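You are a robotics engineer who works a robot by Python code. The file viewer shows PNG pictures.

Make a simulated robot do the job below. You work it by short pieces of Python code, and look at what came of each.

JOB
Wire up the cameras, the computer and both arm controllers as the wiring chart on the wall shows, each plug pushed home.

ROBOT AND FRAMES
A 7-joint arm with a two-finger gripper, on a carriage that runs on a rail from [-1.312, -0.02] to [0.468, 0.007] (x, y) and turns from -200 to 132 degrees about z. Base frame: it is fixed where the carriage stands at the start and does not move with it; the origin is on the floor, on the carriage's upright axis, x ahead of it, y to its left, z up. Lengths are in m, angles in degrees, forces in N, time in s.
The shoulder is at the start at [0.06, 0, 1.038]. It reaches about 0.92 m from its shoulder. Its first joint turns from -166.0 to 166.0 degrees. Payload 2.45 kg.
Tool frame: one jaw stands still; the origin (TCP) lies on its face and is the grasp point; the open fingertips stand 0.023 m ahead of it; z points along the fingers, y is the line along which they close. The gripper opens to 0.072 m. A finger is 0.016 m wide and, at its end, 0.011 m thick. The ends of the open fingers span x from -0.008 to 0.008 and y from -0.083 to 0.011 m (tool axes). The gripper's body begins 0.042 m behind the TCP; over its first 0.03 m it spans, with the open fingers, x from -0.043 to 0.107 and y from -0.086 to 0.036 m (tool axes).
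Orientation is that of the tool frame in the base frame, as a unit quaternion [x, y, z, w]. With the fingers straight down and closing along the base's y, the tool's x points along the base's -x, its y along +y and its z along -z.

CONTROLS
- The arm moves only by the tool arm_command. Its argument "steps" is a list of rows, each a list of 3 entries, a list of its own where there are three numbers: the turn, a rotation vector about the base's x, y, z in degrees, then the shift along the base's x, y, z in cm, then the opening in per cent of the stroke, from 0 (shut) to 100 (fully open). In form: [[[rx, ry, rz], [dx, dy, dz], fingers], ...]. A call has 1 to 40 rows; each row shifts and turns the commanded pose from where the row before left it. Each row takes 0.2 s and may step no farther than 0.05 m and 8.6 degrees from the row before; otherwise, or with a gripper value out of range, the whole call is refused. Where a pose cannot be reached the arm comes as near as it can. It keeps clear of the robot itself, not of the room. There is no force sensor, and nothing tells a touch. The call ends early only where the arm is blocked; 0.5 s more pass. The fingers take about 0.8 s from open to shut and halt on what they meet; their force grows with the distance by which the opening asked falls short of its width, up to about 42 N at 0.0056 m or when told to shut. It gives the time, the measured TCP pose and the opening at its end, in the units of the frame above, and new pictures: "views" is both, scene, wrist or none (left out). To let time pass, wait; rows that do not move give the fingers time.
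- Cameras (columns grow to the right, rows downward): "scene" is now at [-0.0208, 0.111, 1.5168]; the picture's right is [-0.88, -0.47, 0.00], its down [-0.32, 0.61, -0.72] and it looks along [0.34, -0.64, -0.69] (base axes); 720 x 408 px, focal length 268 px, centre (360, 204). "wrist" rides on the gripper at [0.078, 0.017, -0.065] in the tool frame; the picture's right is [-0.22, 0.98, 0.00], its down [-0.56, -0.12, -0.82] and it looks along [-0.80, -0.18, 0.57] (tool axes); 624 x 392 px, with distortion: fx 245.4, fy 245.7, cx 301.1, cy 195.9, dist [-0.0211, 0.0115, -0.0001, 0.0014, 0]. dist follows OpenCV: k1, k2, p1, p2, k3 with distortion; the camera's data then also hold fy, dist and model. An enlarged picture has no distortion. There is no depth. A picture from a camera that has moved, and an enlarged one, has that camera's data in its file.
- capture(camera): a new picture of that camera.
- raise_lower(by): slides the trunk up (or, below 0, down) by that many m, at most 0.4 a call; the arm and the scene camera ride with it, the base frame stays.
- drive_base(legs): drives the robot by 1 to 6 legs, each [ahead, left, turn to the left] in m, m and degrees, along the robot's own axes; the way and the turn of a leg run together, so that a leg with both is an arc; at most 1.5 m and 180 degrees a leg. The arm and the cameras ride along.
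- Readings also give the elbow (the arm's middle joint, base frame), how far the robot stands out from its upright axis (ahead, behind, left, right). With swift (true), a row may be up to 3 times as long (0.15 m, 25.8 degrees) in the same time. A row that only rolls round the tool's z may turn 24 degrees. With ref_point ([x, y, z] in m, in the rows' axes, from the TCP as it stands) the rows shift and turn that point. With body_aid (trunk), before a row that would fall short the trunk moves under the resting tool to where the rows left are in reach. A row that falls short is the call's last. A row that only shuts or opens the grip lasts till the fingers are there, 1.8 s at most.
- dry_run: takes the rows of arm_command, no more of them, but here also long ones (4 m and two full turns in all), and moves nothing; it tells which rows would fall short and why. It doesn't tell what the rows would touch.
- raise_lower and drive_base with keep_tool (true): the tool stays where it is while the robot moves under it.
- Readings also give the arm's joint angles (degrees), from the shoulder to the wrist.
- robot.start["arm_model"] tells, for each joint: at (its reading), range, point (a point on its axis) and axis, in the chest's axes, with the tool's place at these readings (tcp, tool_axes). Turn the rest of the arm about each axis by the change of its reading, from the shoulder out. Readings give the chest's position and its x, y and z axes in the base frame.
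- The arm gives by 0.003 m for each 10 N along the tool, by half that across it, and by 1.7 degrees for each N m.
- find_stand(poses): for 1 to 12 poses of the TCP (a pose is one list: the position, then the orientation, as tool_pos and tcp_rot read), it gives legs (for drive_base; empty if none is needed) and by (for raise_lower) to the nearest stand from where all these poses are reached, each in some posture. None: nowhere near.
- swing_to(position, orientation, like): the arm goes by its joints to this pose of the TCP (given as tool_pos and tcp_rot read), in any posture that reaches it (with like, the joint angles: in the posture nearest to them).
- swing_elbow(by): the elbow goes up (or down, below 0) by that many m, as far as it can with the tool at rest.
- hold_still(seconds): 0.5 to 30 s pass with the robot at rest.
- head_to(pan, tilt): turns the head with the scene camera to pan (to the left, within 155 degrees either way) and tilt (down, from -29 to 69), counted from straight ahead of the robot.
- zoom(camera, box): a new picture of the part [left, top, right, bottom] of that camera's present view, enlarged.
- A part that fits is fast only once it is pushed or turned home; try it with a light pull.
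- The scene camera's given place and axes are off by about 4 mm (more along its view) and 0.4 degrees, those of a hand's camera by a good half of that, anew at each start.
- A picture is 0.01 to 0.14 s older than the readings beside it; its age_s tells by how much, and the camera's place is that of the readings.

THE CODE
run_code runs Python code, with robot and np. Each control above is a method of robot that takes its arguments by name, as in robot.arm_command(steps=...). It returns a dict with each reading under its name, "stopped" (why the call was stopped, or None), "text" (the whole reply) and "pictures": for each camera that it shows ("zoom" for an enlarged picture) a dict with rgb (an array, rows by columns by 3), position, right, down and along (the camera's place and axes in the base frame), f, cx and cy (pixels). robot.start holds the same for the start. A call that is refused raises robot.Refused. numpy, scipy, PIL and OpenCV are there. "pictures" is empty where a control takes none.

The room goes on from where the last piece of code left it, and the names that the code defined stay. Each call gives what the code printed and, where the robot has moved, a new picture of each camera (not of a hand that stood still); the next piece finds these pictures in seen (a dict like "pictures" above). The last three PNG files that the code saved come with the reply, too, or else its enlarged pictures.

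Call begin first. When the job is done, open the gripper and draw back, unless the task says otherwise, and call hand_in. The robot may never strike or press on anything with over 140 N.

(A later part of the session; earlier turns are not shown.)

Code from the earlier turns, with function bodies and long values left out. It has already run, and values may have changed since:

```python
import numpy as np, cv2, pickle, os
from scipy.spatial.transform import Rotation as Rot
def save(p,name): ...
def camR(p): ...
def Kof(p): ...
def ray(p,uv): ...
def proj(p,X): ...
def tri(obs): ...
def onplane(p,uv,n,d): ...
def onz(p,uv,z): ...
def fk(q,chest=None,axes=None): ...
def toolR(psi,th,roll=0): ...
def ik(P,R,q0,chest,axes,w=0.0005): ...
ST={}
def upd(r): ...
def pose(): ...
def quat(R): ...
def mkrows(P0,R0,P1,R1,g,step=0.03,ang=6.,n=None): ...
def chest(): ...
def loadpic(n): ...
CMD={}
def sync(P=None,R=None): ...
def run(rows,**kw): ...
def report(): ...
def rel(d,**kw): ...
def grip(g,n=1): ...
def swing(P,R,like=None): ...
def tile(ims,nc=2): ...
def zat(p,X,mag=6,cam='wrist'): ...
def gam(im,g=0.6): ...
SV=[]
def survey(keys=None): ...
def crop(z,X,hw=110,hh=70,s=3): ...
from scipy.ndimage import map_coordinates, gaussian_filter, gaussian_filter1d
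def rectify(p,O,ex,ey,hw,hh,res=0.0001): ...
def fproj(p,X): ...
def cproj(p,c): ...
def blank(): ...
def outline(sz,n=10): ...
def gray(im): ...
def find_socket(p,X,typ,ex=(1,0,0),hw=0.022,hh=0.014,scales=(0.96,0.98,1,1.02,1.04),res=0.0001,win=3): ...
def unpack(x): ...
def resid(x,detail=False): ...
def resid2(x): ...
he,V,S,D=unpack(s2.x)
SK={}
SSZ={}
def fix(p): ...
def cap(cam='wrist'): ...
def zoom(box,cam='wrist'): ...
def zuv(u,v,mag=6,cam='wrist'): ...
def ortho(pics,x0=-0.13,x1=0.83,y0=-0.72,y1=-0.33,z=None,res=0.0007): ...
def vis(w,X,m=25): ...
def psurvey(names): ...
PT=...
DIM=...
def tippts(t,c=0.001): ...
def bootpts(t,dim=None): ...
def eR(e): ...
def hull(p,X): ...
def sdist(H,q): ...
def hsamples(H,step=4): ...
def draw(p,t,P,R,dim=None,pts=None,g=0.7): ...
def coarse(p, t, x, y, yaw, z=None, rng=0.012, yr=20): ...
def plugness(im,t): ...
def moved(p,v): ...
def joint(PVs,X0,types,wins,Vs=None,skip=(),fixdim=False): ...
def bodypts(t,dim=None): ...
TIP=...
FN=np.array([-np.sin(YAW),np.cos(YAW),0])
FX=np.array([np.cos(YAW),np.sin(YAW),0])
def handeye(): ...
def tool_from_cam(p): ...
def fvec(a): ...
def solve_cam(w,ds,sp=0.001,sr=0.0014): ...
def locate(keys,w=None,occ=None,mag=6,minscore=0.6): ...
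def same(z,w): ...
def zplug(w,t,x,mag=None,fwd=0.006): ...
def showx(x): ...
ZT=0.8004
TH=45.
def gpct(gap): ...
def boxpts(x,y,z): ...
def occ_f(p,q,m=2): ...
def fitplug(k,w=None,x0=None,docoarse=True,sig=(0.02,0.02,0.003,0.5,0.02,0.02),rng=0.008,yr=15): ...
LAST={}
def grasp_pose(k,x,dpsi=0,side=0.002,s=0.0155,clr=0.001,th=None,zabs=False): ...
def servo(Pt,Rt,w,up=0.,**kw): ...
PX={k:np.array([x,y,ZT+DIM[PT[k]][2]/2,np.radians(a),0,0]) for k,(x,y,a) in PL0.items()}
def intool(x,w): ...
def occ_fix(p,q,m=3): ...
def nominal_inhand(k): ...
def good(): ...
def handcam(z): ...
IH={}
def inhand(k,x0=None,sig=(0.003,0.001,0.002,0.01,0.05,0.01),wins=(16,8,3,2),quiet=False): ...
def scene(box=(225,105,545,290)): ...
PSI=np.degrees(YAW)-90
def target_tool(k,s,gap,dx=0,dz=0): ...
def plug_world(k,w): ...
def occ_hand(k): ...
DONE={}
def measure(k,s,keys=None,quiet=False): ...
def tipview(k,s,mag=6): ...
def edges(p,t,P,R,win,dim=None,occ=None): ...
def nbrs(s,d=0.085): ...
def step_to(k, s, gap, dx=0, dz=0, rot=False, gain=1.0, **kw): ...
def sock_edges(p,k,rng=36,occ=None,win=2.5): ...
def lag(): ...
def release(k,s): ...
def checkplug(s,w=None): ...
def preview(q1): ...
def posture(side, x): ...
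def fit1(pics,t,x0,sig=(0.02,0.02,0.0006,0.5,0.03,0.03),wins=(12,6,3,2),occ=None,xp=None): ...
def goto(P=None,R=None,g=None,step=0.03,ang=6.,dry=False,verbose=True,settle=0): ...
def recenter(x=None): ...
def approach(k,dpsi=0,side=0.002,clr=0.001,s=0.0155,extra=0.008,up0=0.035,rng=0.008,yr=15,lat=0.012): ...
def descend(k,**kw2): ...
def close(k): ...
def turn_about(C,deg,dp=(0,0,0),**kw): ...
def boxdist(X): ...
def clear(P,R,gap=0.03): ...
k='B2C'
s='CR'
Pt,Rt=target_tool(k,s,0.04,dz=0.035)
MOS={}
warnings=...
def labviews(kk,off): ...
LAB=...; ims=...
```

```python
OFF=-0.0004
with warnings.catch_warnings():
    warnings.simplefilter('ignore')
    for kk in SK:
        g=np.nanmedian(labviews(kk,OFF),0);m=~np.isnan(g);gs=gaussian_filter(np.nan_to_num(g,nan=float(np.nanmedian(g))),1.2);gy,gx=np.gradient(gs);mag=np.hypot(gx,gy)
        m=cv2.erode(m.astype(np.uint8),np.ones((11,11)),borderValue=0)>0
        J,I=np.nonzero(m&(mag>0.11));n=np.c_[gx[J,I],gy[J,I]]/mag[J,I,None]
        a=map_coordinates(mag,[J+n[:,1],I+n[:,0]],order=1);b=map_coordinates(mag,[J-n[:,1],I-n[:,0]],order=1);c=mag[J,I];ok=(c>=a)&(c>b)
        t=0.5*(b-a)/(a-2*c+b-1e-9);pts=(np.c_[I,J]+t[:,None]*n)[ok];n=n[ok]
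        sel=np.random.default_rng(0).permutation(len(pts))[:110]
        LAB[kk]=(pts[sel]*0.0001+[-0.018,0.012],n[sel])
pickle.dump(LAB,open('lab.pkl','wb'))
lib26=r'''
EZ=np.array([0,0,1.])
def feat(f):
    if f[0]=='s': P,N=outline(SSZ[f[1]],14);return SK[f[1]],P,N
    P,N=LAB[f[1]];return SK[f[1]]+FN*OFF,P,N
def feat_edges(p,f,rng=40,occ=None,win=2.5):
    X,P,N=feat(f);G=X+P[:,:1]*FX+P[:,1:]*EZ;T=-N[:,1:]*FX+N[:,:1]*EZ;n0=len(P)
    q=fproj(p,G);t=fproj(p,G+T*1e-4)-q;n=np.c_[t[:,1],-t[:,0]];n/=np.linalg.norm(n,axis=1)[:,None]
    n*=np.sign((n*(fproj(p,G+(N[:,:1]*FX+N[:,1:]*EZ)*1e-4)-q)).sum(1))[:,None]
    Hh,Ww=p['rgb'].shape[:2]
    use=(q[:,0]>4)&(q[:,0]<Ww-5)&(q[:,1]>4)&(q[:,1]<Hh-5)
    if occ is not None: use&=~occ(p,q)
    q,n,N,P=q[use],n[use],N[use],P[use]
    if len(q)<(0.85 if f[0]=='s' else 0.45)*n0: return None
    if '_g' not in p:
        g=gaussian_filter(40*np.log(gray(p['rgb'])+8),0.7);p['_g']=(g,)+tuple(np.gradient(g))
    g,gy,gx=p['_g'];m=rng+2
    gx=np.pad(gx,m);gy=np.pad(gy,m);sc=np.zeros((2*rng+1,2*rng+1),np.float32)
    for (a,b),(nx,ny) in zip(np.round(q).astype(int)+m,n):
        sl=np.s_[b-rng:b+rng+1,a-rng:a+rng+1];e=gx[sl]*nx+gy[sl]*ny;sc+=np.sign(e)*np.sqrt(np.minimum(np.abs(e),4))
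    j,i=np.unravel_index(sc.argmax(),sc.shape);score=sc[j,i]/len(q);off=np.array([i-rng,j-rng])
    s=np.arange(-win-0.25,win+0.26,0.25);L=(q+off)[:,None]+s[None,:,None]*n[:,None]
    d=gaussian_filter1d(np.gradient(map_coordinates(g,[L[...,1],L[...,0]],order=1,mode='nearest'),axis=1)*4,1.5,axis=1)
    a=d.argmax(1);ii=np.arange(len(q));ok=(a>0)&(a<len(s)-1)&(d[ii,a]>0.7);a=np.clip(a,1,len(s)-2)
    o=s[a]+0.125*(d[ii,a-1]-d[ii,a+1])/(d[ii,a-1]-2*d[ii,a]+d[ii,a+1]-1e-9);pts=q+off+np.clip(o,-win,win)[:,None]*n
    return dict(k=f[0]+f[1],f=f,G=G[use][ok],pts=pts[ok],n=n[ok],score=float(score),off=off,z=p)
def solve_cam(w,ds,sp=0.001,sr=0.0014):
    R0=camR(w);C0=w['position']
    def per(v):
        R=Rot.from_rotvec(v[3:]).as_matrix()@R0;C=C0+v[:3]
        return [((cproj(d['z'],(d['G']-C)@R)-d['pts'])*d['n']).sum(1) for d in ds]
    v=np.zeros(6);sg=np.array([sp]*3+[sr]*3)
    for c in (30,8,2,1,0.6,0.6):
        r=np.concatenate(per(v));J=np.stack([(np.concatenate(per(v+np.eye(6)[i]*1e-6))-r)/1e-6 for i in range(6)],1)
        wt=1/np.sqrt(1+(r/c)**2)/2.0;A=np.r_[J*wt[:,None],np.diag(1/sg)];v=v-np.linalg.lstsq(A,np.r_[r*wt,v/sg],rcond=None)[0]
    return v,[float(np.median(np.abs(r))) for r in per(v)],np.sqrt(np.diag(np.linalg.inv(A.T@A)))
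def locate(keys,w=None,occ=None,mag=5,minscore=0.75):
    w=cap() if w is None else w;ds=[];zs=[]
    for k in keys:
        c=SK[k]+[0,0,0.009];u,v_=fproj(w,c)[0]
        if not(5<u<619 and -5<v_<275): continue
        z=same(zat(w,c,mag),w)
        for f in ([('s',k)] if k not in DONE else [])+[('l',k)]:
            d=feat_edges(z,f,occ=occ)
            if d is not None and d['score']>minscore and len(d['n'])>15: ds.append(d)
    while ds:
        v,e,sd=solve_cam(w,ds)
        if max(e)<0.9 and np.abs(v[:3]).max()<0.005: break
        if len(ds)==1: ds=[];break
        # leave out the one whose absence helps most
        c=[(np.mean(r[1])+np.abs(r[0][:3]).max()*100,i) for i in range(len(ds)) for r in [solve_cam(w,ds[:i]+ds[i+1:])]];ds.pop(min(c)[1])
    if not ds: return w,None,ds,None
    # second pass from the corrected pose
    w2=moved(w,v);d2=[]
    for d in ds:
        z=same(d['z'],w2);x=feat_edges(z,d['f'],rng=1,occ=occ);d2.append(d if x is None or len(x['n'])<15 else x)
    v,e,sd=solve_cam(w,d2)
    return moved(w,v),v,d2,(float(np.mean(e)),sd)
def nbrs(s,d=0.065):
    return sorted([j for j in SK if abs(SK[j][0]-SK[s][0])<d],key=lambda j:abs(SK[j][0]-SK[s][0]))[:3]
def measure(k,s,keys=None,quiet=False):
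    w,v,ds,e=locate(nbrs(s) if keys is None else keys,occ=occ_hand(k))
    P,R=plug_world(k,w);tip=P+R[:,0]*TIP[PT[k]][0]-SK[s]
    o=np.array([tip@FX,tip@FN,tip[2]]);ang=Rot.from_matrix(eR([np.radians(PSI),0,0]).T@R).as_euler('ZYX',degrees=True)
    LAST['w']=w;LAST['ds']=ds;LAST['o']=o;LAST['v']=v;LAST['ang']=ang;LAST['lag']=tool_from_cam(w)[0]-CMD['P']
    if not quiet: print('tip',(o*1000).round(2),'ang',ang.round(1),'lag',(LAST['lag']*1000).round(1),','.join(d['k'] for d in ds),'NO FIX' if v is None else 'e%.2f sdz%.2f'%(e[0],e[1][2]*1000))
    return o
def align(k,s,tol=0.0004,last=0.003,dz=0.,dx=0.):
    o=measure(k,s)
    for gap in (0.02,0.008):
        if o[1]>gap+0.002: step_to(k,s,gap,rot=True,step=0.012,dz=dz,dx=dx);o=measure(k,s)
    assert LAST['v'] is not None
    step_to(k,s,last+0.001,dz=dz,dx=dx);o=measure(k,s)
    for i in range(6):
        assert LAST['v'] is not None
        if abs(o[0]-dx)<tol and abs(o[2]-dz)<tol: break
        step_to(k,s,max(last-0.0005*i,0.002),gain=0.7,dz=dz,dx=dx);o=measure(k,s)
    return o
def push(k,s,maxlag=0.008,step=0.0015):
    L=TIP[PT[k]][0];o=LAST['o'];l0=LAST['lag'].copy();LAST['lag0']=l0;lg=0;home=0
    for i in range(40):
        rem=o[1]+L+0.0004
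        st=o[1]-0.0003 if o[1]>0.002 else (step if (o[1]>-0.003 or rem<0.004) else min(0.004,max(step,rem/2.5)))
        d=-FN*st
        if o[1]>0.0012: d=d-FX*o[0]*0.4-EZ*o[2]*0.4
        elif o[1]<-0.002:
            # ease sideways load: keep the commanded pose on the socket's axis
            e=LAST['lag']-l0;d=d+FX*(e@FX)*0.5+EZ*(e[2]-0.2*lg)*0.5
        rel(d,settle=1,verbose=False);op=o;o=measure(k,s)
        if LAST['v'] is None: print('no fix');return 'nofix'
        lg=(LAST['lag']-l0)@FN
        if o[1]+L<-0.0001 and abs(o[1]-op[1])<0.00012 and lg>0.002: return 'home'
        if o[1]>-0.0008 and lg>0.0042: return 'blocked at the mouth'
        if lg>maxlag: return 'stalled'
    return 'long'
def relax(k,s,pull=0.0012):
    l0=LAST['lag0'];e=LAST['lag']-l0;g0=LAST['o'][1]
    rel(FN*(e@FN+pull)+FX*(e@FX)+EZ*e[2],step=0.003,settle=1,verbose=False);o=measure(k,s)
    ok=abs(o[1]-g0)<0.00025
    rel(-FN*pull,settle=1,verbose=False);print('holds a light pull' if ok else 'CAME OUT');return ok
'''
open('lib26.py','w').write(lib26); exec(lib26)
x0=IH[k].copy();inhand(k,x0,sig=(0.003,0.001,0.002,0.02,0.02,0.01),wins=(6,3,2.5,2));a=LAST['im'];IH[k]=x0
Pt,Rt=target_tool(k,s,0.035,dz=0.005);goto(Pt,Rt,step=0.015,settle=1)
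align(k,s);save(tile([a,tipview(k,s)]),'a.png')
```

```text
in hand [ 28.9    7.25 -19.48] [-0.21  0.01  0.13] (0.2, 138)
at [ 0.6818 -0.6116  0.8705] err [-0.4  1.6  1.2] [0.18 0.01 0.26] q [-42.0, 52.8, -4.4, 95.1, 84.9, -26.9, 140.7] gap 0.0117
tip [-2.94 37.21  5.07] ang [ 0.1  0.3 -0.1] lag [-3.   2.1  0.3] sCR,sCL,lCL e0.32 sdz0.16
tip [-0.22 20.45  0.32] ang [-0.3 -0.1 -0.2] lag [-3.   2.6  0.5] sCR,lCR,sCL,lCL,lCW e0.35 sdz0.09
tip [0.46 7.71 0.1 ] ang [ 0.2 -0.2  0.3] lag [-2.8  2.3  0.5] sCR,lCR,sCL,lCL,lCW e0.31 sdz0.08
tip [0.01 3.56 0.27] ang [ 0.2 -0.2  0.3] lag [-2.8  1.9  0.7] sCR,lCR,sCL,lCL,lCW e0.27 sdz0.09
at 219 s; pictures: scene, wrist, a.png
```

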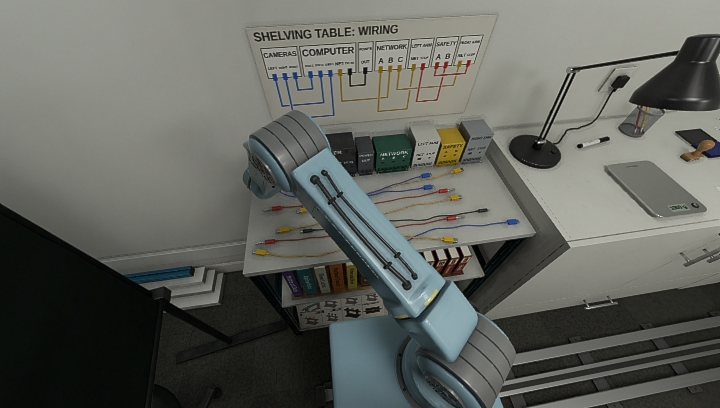

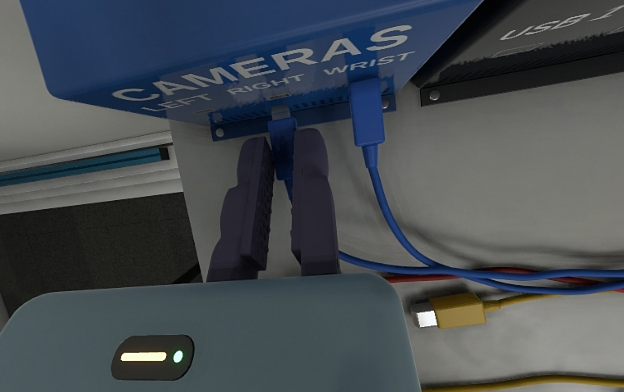

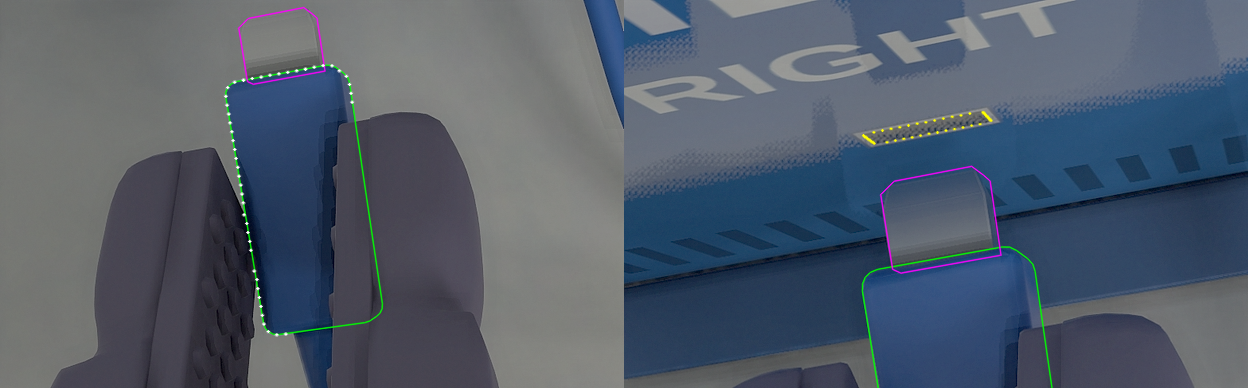

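```python
r=push(k,s);print(r)
a=tipview(k,s)
if r=='home' and relax(k,s):
    release(k,s);checkplug(s);save(tile([a,LAST['im']]),'a.png')
else: save(a,'a.png')
```

```text
tip [-0.62  0.65  0.48] ang [ 0.3 -0.2  0.3] lag [-3.4  2.3  1. ] lCR,sCL,lCL,lCW e0.29 sdz0.09
tip [-0.   -0.1   0.47] ang [ 0.2 -0.2  0.3] lag [-2.8  3.   1.1] lCR,sCL,lCL,lCW e0.27 sdz0.09
tip [-0.12 -1.12  0.46] ang [ 0.3 -0.   0.4] lag [-3.   3.4  1.1] lCR,sCL,lCL,lCW e0.23 sdz0.10
tip [-0.13 -1.47  0.46] ang [0.3 0.  0.3] lag [-3.   4.5  1.2] lCR,sCL,lCL,lCW e0.28 sdz0.10
tip [-0.08 -2.54  0.51] ang [0.4 0.1 0.4] lag [-3.   4.9  1.3] lCR,sCL,lCL,lCW e0.29 sdz0.10
tip [-0.01 -3.09  0.48] ang [0.4 0.1 0.4] lag [-2.9  5.9  1.2] lCR,sCL,lCL,lCW e0.29 sdz0.10
tip [-0.01 -3.7   0.48] ang [0.4 0.1 0.3] lag [-2.8  6.9  1.4] lCR,sCL,lCL,lCW e0.32 sdz0.11
tip [-0.02 -6.16  0.49] ang [0.4 0.  0.4] lag [-2.9  5.9  1.5] lCR,sCL,lCL,lCW e0.31 sdz0.12
tip [ 0.   -7.02  0.42] ang [0.3 0.2 0.4] lag [-2.8  6.5  1.6] lCR,sCL,lCL,lCW e0.20 sdz0.12
tip [ 0.   -7.14  0.43] ang [0.4 0.1 0.4] lag [-2.8  7.9  1.6] lCR,lCL,lCW e0.15 sdz0.13
home
tip [-0.02 -7.07  0.48] ang [ 0.3 -0.1  0.5] lag [-2.8  0.9  0.6] lCR,sCL,lCL,lCW e0.26 sdz0.12
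holds a light pull
CR B2C shoulder x,gap,z [ 0.18 -0.33 -0.01] [ 0.4 -0.4  0. ] (0.25, 172) 4
at 228 s; pictures: scene, wrist, a.png
```

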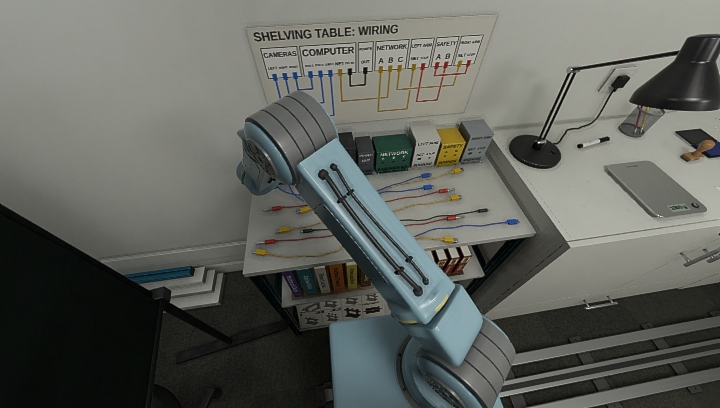

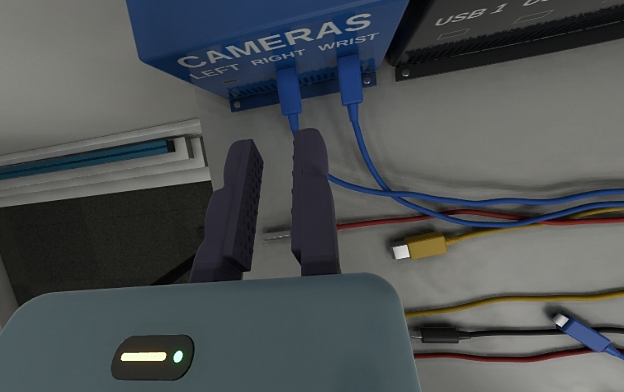

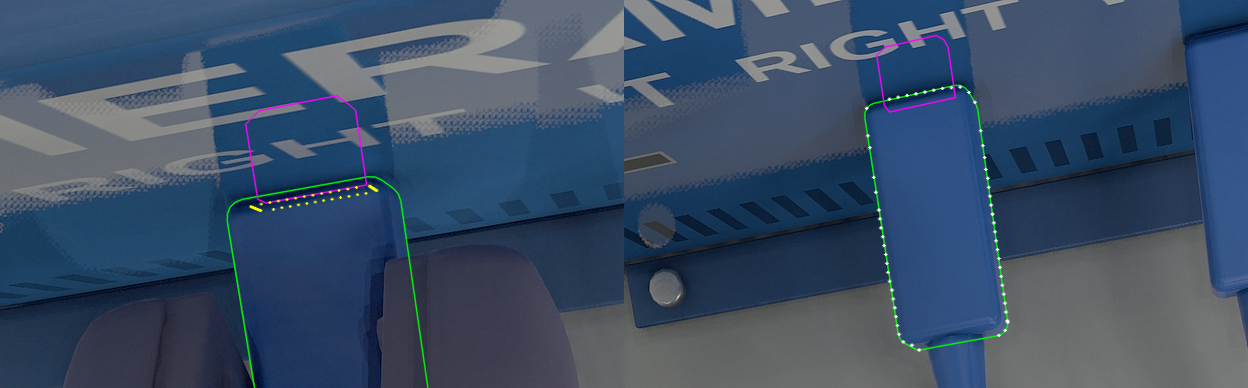

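```python
lib27=r'''
def topmap(xs,y=-0.52,z=0.94,psi=180,th=40,**kw):
    ps=[]
    for x in xs:
        goto([x,y,z],toolR(psi,th),g=40,settle=1,verbose=False,step=0.04,ang=8);ps.append(cap())
    return ps
def ortho(pics,x0=-0.12,x1=0.80,y0=-0.71,y1=-0.34,z=None,res=0.0007):
    z=ZT+0.004 if z is None else z
    xs=np.arange(x1,x0,-res);ys=np.arange(y0,y1,res)
    G=np.stack(list(np.meshgrid(xs,ys))+[np.full((len(ys),len(xs)),z)],-1).reshape(-1,3)
    out=np.zeros((len(G),3),np.uint8);best=np.full(len(G),-1e9)
    for p in pics:
        uv=fproj(p,G);H,W=p['rgb'].shape[:2];c=(G-p['position'])@camR(p)
        ok=(uv[:,0]>1)&(uv[:,0]<W-2)&(uv[:,1]>1)&(uv[:,1]<H-2)&(c[:,2]>0.02)&(np.abs(c[:,0]/c[:,2])<1.5)
        u,v=uv.T;ok&=~((v>264)&(u<435))&~((v>123)&(u>286)&(u<346))&~((v>138)&(u>200-(v-140)*0.36)&(u<247))
        sc=-np.linalg.norm(G-p['position'],axis=1);m=ok&(sc>best)
        col=cv2.remap(p['rgb'],uv[:,0].reshape(len(ys),-1).astype(np.float32),uv[:,1].reshape(len(ys),-1).astype(np.float32),cv2.INTER_CUBIC).reshape(-1,3)
        out[m]=col[m];best[m]=sc[m]
    im=gam(out.reshape(len(ys),len(xs),3),0.75).copy()
    for x in np.arange(np.ceil(x0*10)/10,x1,0.1):
        u=int((x1-x)/res);cv2.line(im,(u,len(ys)-9),(u,len(ys)),(255,255,255),1);cv2.putText(im,'%.1f'%x,(u+2,len(ys)-10),0,0.4,(255,255,255),1)
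    for y in np.arange(np.ceil(y0*20)/20,y1,0.05):
        v=int((y-y0)/res);cv2.line(im,(0,v),(8,v),(255,255,255),1);cv2.putText(im,'%.2f'%y,(10,v+4),0,0.4,(255,255,255),1)
    return im
'''
open('lib27.py','w').write(lib27); exec(lib27)
posture('R',0.5)
ps=topmap([0.62,0.52,0.42,0.32,0.22,0.12])
save(ortho(ps),'a.png')
```

```text
swing [-22.  27.  16. 104. -63.  92. -64.] [ 0.3588 -0.546   1.0042] [ 0.7045 -0.0922  1.4434]
at [ 0.4996 -0.4599  1.0591] err [-0.4  0.1 -0.9] [ 0.18 -0.09  0.18] q [-23.5, 26.7, 14.2, 103.3, -61.8, 92.2, -64.5] gap 0.0176
at 244 s; pictures: scene, wrist, a.png
```

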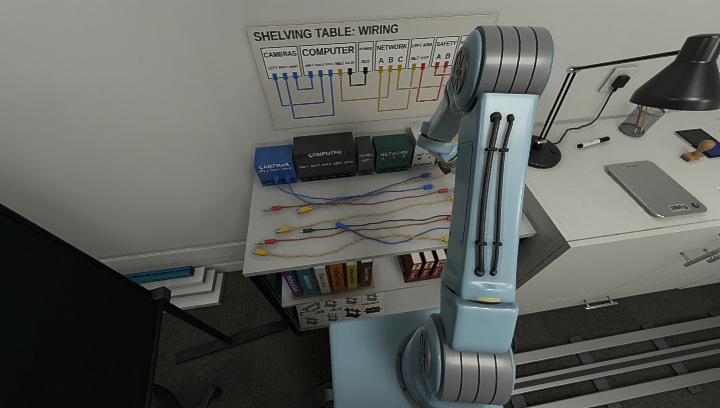

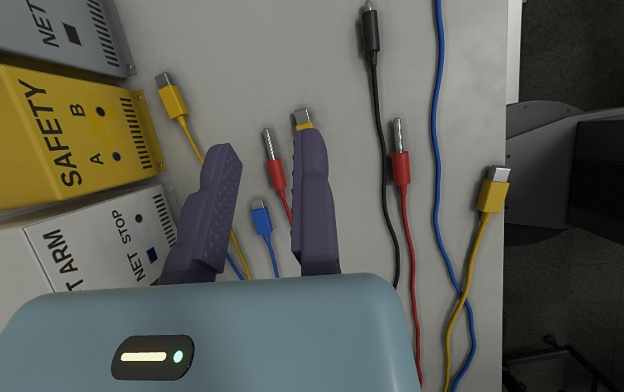

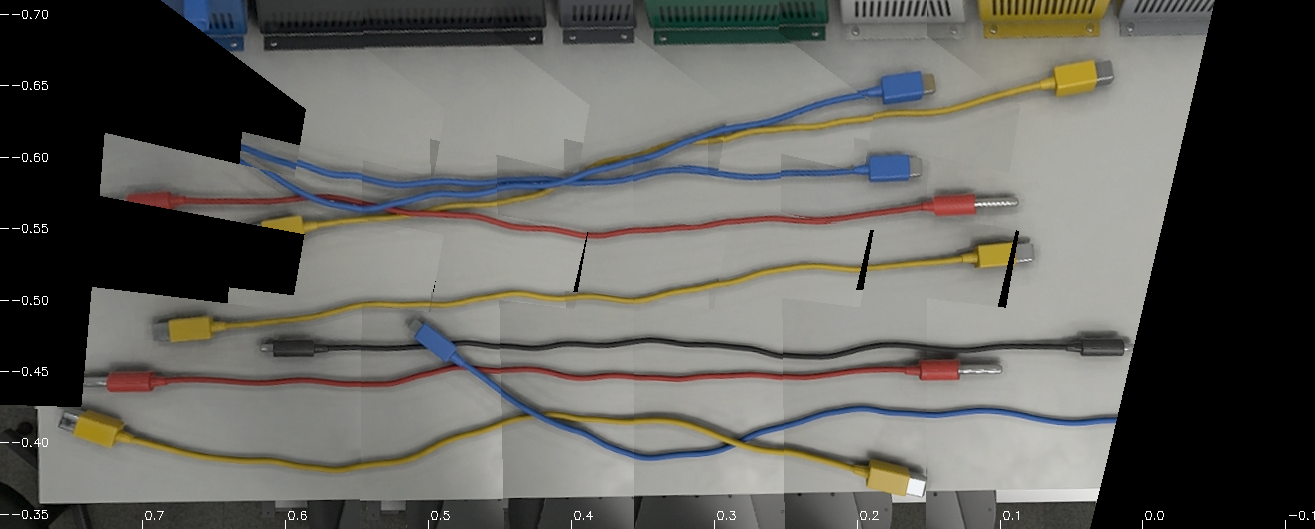

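```python
k='B2A';PX[k]=np.array([0.163,-0.593,0.8049,np.radians(180),0,0])
print(clear(*grasp_pose(k,PX[k]),gap=0.022))
approach(k,extra=0.004);a=LAST['im']
d=descend(k)
save(tile([a,LAST['im']]),'a.png')
```

```text
{'body': 20, 'flange': 61, 'wrist': 33, 'cam': 105, 'fing': 73}
at [ 0.1967 -0.5705  0.8591] err [-0.4  0.5  1.1] [-0.12  0.03  0.3 ] q [-0.3, 51.1, -1.3, 103.2, -82.0, 57.4, -50.1] gap 0.0335
[ 0.1656 -0.5914  0.806 ] [182.6   0.   -0.4] (0.15, 199)
[ 0.1645 -0.5917  0.8066] [182.5   0.1   0.1] (0.13, 135)
left to go (fwd,left,up) mm [0.1 1.  0.4] [ 0.1662 -0.5911  0.8051] [182.4  -0.    0.1] (0.15, 131) tcp z 0.8229 0.8225
at 248 s; pictures: scene, wrist, a.png
```

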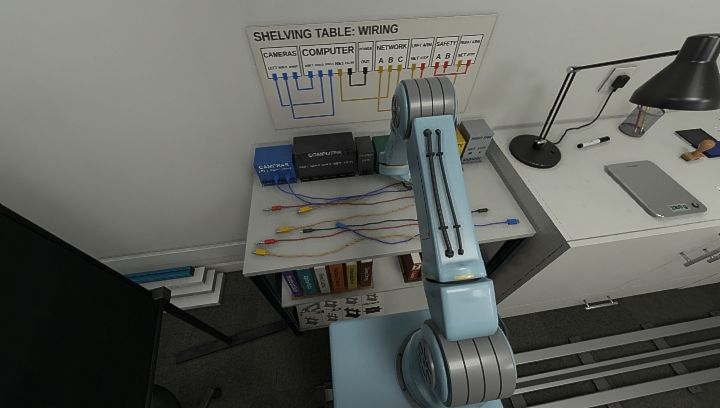

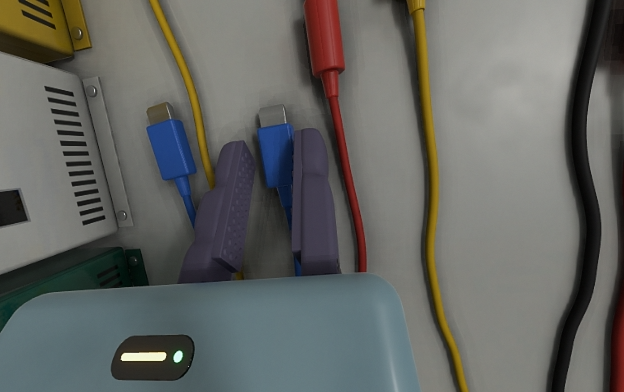

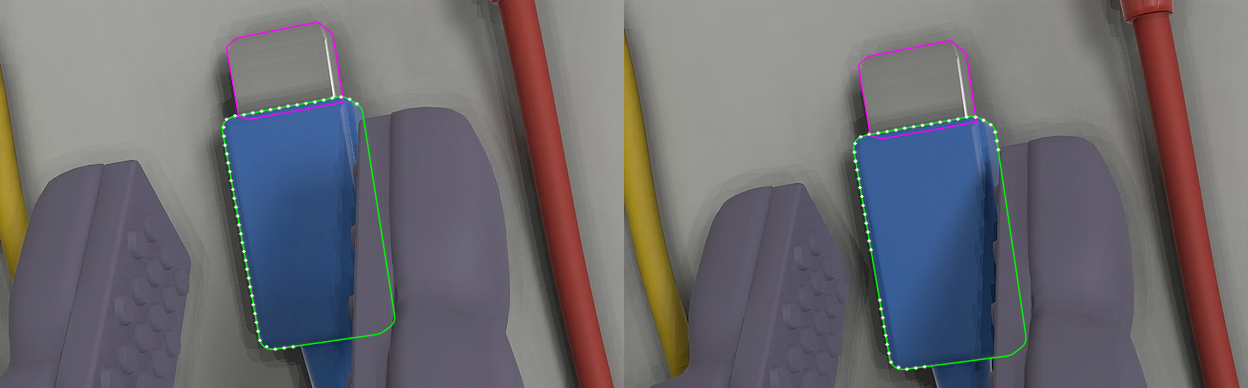

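```python
lib28=r'''
ISIG=(0.003,0.001,0.002,0.015,0.025,0.01)
def take(k,lift=0.05):
    z0=intool(PX[k],LAST['w'])[0];z0=(toolR(0,TH)@z0);close(k);t=PT[k]
    x0=np.array([z0[0],DIM[t][1]/2+0.0005,z0[2],np.radians(-0.5),0,PX[k][5] if t in 'jd' else 0])
    print('before grip',(z0*1000).round(2));LAST['ih0']=x0
    xa=inhand(k,x0,sig=ISIG,wins=(24,12,6,3,2.5,2));a=LAST['im']
    rel([0,0,0.012],step=0.006,verbose=False);rel([0,0,lift-0.012],step=0.02,settle=1,verbose=False)
    xb=inhand(k,np.r_[xa[:3],x0[3:5],xa[5] if t in 'jd' else 0],sig=ISIG,wins=(6,3,2.5,2));LAST['ihs']=[xa,xb];return a
def reinhand(k):
    x=IH[k].copy();x[3]=np.radians(-0.5);x[4]=np.mean([y[4] for y in LAST['ihs']])
    y=inhand(k,x,sig=ISIG,wins=(6,3,2.5,2));LAST['ihs'].append(y);A=np.array(LAST['ihs'][1:]);IH[k]=np.median(A,0) if len(A)>2 else A.mean(0)
    print('use',(IH[k][:3]*1000).round(2),np.degrees(IH[k][3:]).round(2))
'''
open('lib28.py','w').write(lib28); exec(lib28)
def intool(x,w):
    P,R=tool_from_cam(w);return R.T@(x[:3]-P),R.T@eR(x[3:])
a=take(k,0.07);b=LAST['im']
goto([0.27,-0.60,0.93],toolR(235,45),step=0.02)
goto([0.38,-0.60,0.93],toolR(270,45),step=0.02,settle=2)
save(tile([a,b]),'a.png');save(scene(),'b.png')
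```

```text
gap 0.0143
before grip [ 26.3   10.75 -17.77]
in hand [ 25.99   8.48 -17.48] [-0.97  0.3   0.07] (0.24, 115)
in hand [ 26.04   8.52 -17.67] [-0.93  0.05  0.09] (0.17, 124)
at [ 0.2694 -0.6     0.9315] err [-0.6 -0.   1.5] [ 0.18  0.31 -0.08] q [-1.0, 36.8, 0.8, 119.1, -126.9, 33.7, -39.9] gap 0.0143
at [ 0.3801 -0.6006  0.9316] err [ 0.1 -0.6  1.6] [0.03 0.17 0.19] q [8.0, 36.7, 18.7, 123.1, -159.5, 31.5, -37.0] gap 0.0143
at 257 s; pictures: scene, wrist, a.png, b.png
```

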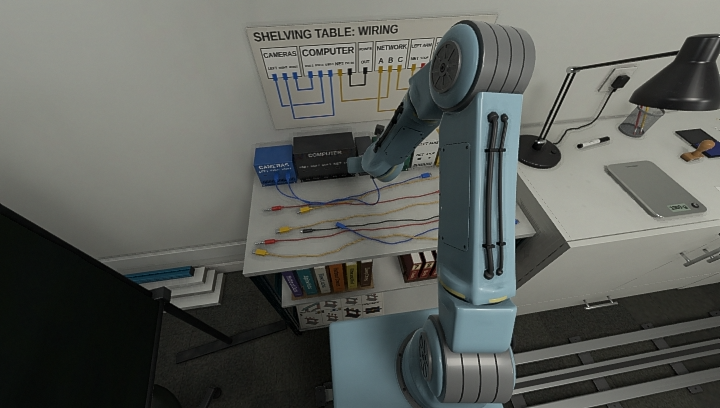

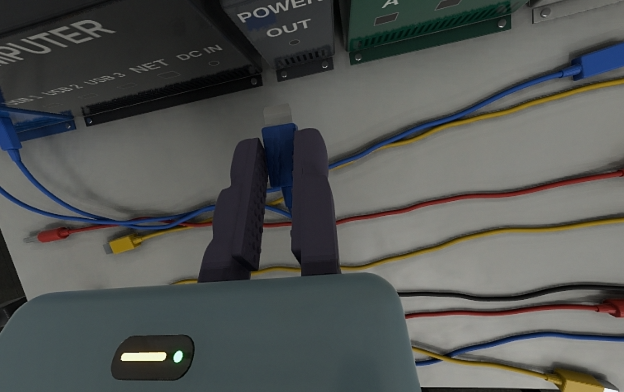

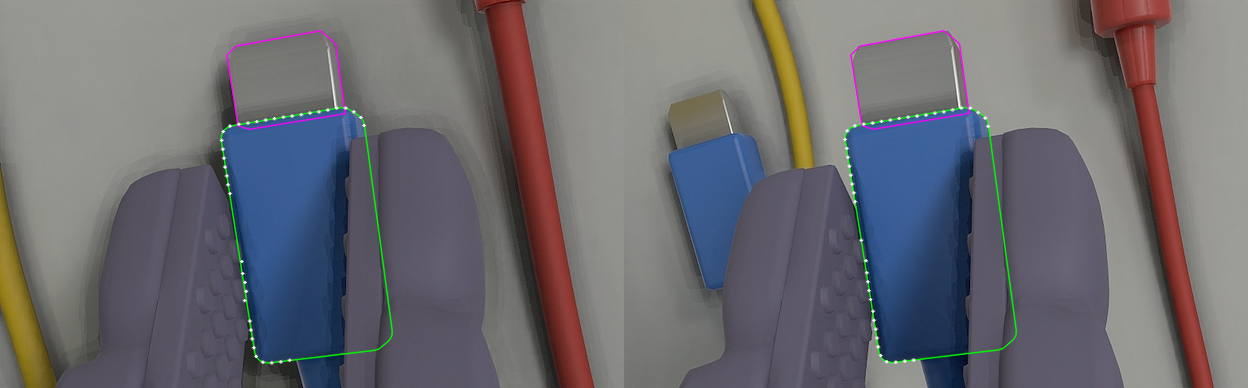

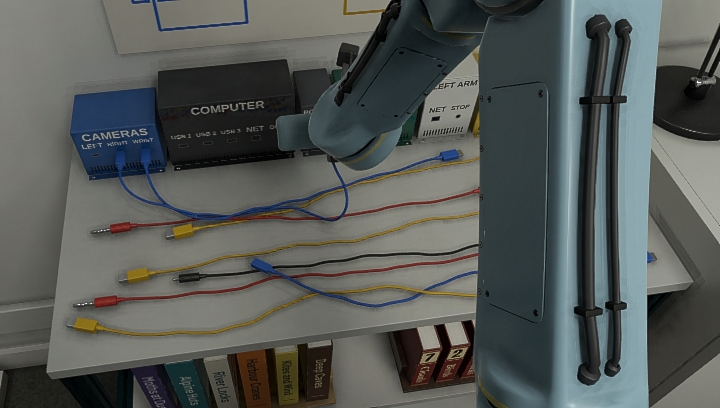

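```python
s='U3';Pt,Rt=target_tool(k,s,0.045,dz=0.05);goto(Pt,Rt,step=0.02)
Pt,Rt=target_tool(k,s,0.04,dz=0.005);goto(Pt,Rt,step=0.015,settle=1)
reinhand(k);a=LAST['im']
align(k,s);save(tile([a,tipview(k,s)]),'a.png');save(scene(),'b.png')
```

```text
at [ 0.5082 -0.6035  0.9133] err [0.  2.7 0.2] [ 0.07  0.06 -0.28] q [-7.3, 42.1, 20.1, 116.4, -140.9, 38.0, -48.6] gap 0.0143
at [ 0.5082 -0.6118  0.8677] err [-0.1 -0.7 -0.4] [ 0.15 -0.01 -0.25] q [-6.9, 48.3, 20.3, 114.7, -147.5, 42.1, -45.8] gap 0.0143
in hand [ 26.12   8.54 -17.74] [-0.85  0.34  0.15] (0.22, 127)
use [ 26.08   8.53 -17.7 ] [-0.89  0.19  0.12]
tip [-2.67 41.26  4.19] ang [-0.2  0.4  0. ] lag [-2.6  1.2 -0.6] sU3,sU2,lU2 e0.40 sdz0.16
tip [-0.21 20.09  0.78] ang [ 0.3 -0.  -0.1] lag [-3.   1.3  0.2] sU3,lU3,sCN,lCN,sU2,lU2 e0.33 sdz0.07
tip [-0.48  8.44 -0.34] ang [-0.1 -0.  -0. ] lag [-3.4  1.7 -0.2] sU3,lU3,sCN,lCN,sU2,lU2 e0.27 sdz0.07
tip [ 0.53  4.1  -0.22] ang [-0. -0. -0.] lag [-2.9  1.8 -0.4] sU3,lU3,sCN,lCN,sU2,lU2 e0.31 sdz0.08
tip [0.35 2.97 0.68] ang [-0.1 -0.1  0. ] lag [-2.7  1.8  0.3] sU3,lU3,sCN,lCN,sU2,lU2 e0.36 sdz0.08
tip [-0.96  1.99 -0.31] ang [-0.1 -0.1 -0. ] lag [-3.7  1.3 -0.2] lU3,sCN,lCN,sU2,lU2 e0.39 sdz0.08
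tip [ 0.26  1.78 -0.13] ang [-0.1 -0.2 -0.1] lag [-3.1  1.1 -0.3] sU3,lU3,sCN,sU2,lU2 e0.45 sdz0.09
at 264 s; pictures: scene, wrist, a.png, b.png
```

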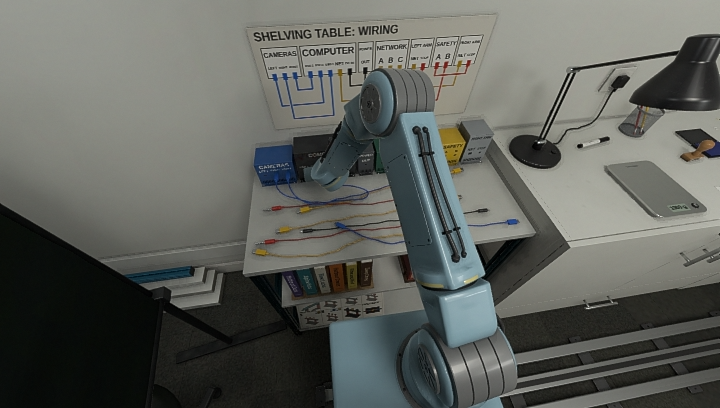

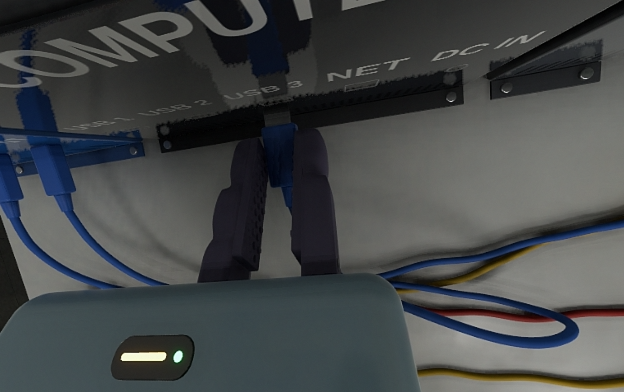

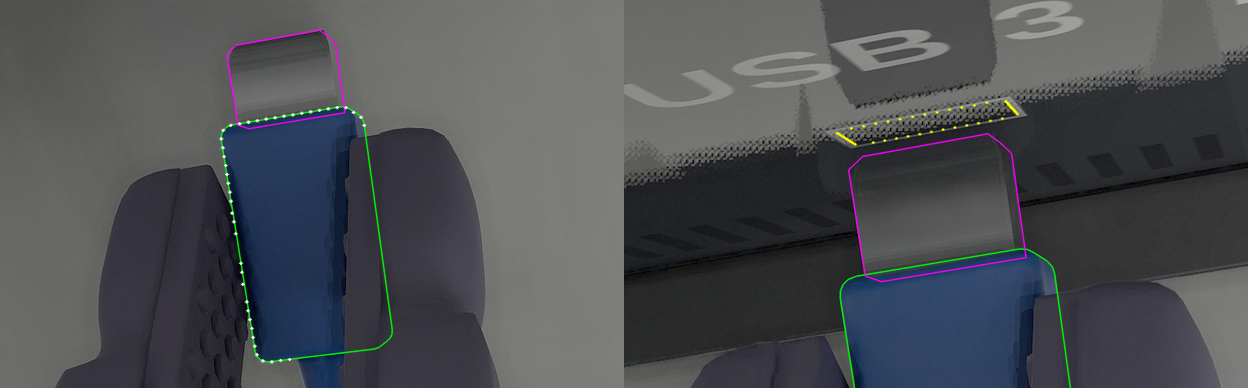

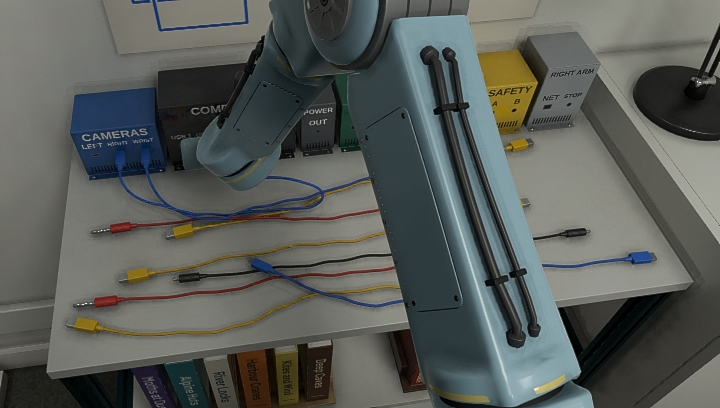

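```python
def finish(k,s,**kw):
    r=push(k,s,**kw);print(r);a=tipview(k,s)
    if r=='home' and relax(k,s):
        release(k,s);checkplug(s);save(tile([a,LAST['im']]),'a.png');return True
    save(a,'a.png');return False
finish(k,s)
```

```text
tip [-0.03  0.09 -0.01] ang [-0.1 -0.1 -0.1] lag [-3.3  0.9 -0.2] lU3,sCN,lCN,sU2,lU2 e0.37 sdz0.08
tip [-0.11 -0.71 -0.27] ang [-0.1 -0.  -0. ] lag [-3.4  1.6 -0.4] lU3,sCN,lCN,sU2,lU2 e0.37 sdz0.08
tip [ 0.47 -1.88 -0.32] ang [-0.1  0.1 -0.1] lag [-2.9  1.9 -0.4] lU3,sCN,lCN,sU2,lU2 e0.33 sdz0.08
tip [ 0.53 -2.4  -0.3 ] ang [-0.   0.1 -0.1] lag [-2.9  2.9 -0.4] lU3,sCN,lCN,sU2,lU2 e0.40 sdz0.08
tip [ 0.58 -2.89 -0.29] ang [-0.1  0.2 -0.1] lag [-2.9  3.9 -0.1] lU3,sCN,lCN,sU2,lU2 e0.39 sdz0.08
tip [ 0.34 -3.9  -0.3 ] ang [-0.1  0.1 -0.1] lag [-3.3  4.4  0. ] lU3,sCN,lCN,sU2,lU2 e0.38 sdz0.09
tip [ 0.34 -4.74 -0.3 ] ang [-0.1  0.2 -0.1] lag [-3.3  5.7  0.3] lU3,sCN,lCN,sU2,lU2 e0.36 sdz0.09
tip [ 0.33 -7.09 -0.28] ang [-0.2  0.4 -0.2] lag [-3.2  5.1  0.6] lU3,sCN,lCN,sU2,lU2 e0.31 sdz0.10
tip [ 0.33 -8.98 -0.27] ang [-0.1  0.3 -0.1] lag [-3.3  4.8  0.4] lU3,sCN,lCN,sU2,lU2 e0.37 sdz0.11
tip [ 0.31 -9.39 -0.29] ang [-0.1  0.4 -0.2] lag [-3.2  5.8  0.5] lU3,sCN,lCN,sU2,lU2 e0.37 sdz0.11
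tip [ 0.32 -9.41 -0.23] ang [-0.   0.4 -0.2] lag [-3.3  7.3  0.6] lU3,sCN,lCN,sU2,lU2 e0.39 sdz0.11
home
tip [ 0.29 -9.37 -0.21] ang [-0.2  0.1 -0.1] lag [-3.1  0.1 -0.5] lU3,sCN,lCN,sU2,lU2 e0.28 sdz0.12
holds a light pull
U3 B2A shoulder x,gap,z [ 0.35 -0.35 -0.05] [-0.  -0.8 -0.1] (0.27, 210) 5
at 274 s; pictures: scene, wrist, a.png
```

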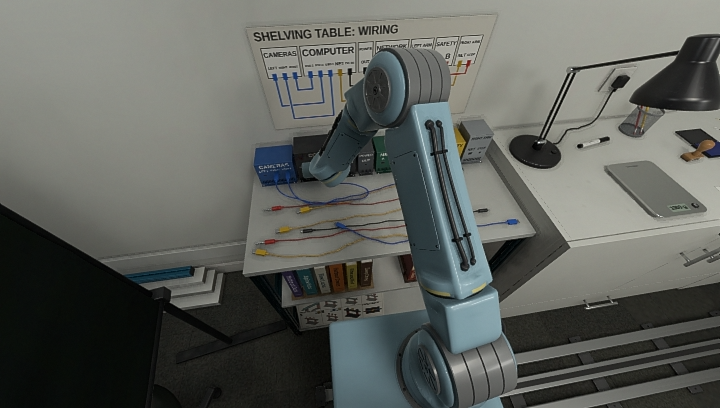

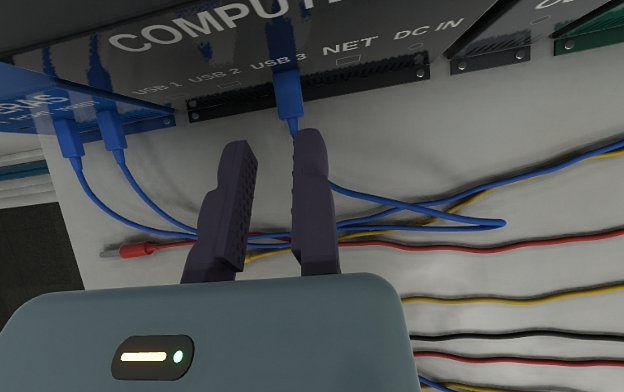

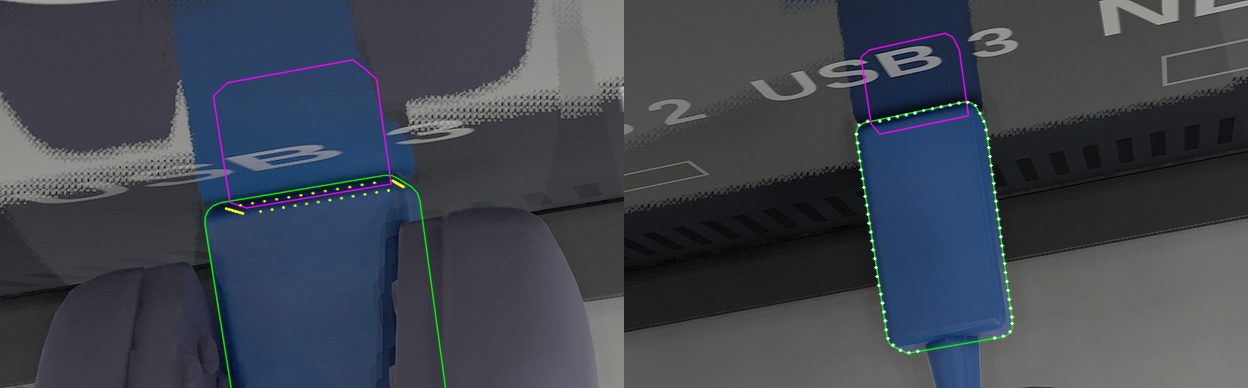

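```python
lib29=r'''
def natural(x):
    x=float(np.clip(x,0.15,0.55));q=np.array(ST['joint angles'])
    if CMD['P'][2]<1.0: goto([CMD['P'][0],max(CMD['P'][1],-0.56),1.0],verbose=False,step=0.04)
    goto([x,-0.45,1.08],verbose=False,step=0.04)
    P=np.array([x,-0.48,1.04]);R=toolR(90,-10);q1,e=ik(P,R,[0,25,0,110,-10,45,-10],*chest());lo,hi=preview(q1);print('swing',q1.round(0),lo,hi)
    assert lo[1]>-0.68 and lo[2]>0.95 and lo[0]>-0.08 and hi[0]<0.8 and e<0.01
    swing(P,R,q1)
def sweep_pose(x,y,h,psi=90,th=-25):
    # x,y: middle of the closed fingertips' lowest edge; h: its height over the table
    R=toolR(psi,th);tip=R@np.array([0.008,0,0.023]);return np.array([x,y,ZT+h-0.0003])-tip,R
def goto_true(P,R,keys=None,**kw):
    w=cap()
    if keys:
        w,v,ds,e=locate(keys,w,occ=occ_f)
    return servo(P,R,w,**kw)
'''
open('lib29.py','w').write(lib29); exec(lib29)
grip(0,3);natural(0.15)
P,R=sweep_pose(0.115,-0.652,0.03);print(clear(*sweep_pose(0.115,-0.652,0.0),gap=0))
goto(P+[0,0.02,0.05],R);goto(P,R,settle=1)
w,v,ds,e=locate(['SA','SB','LS','LN'],occ=occ_f);print(v,e,tool_from_cam(w)[0]-CMD['P']);blank()
```

```text
swing [ 24.  19.  -0. 113.  -5.  45. -42.] [-0.0159 -0.5607  1.0003] [ 0.262  -0.0607  1.4086]
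at [ 0.1506 -0.4802  1.0403] err [ 0.6 -0.2  0.3] [0.1  0.18 0.23] q [25.5, 19.1, 1.1, 113.1, -5.9, 45.2, -41.0] gap 0.0001
{'body': 20, 'flange': 33, 'wrist': 53, 'cam': 130, 'fing': 25}
at [ 0.1164 -0.6277  0.9064] err [1.4 1.8 2.1] [0.19 0.04 0.16] q [29.7, 44.8, 9.5, 97.2, 7.5, 18.6, -40.4] gap 0.0001
at [ 0.1148 -0.649   0.8567] err [-0.2  0.5  2.4] [0.19 0.04 0.16] q [28.5, 51.8, 9.3, 92.7, 7.9, 15.4, -39.5] gap 0.0001
[-0.0004 -0.0004  0.0002 -0.0001  0.0001  0.0002] (0.3134631708939115, array([0.0001, 0.0001, 0.0002, 0.0013, 0.0003, 0.0009])) [0.0006 0.0008 0.0021]
at 289 s; pictures: scene, wrist, a.png
```

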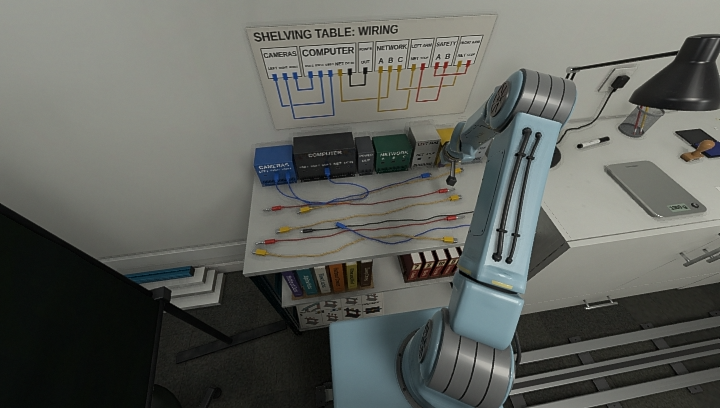

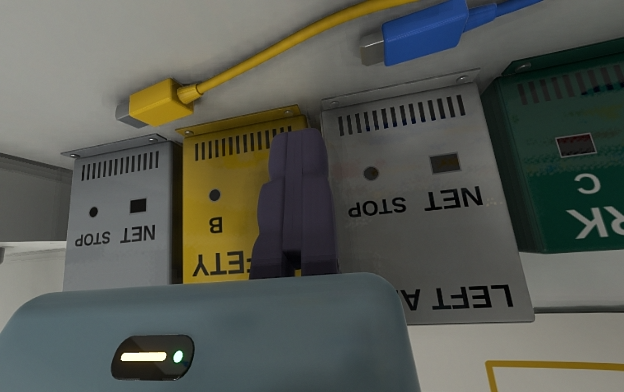

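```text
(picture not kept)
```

```python
print(onz(w,(300,33),ZT+0.002),onz(w,(340,15),ZT+0.002))
P,R=sweep_pose(0.115,-0.652,0.008);servo(P,R,w,step=0.01)
w,v,ds,e=locate(['SA','SB','LS','LN'],occ=occ_f)
P,R=sweep_pose(0.115,-0.652,0.0005);servo(P,R,w,step=0.004);report()
rel([0,0.03,0],step=0.006,settle=1);a=cap()
rel([0,0.034,0],step=0.006,settle=1);b=cap()
rel([0,-0.005,0.01],verbose=False);rel([0,0.02,0.06],settle=1)
save(gam(tile([a,b]),0.7),'a.png');save(scene((380,130,530,230)),'b.png')
```

```text
[ 0.1238 -0.6326  0.8024] [ 0.1391 -0.6293  0.8024]
at [ 0.1157 -0.6493  0.8256] err [ 1.4 -0.9  1.7] [0.04 0.21 0.1 ] q [29.5, 55.3, 10.6, 92.5, 8.7, 11.4, -39.1] gap 0.0001
at [ 0.1138 -0.6205  0.8233] err [-0.5 -2.1 -0.6] [-0.11  0.21  0.1 ] q [32.6, 53.2, 12.7, 98.9, 9.1, 6.7, -39.3] gap 0.0001
at [ 0.1148 -0.5846  0.8247] err [ 0.5 -0.2  0.8] [-0.05  0.15  0.2 ] q [36.5, 51.2, 15.4, 106.0, 9.3, 1.6, -39.3] gap 0.0001
at [ 0.1153 -0.5688  0.8936] err [ 1.   0.6 -0.3] [0.04 0.05 0.13] q [37.8, 41.7, 15.7, 109.5, 7.8, 8.6, -39.9] gap 0.0001
at 296 s; pictures: scene, wrist, a.png, b.png
```

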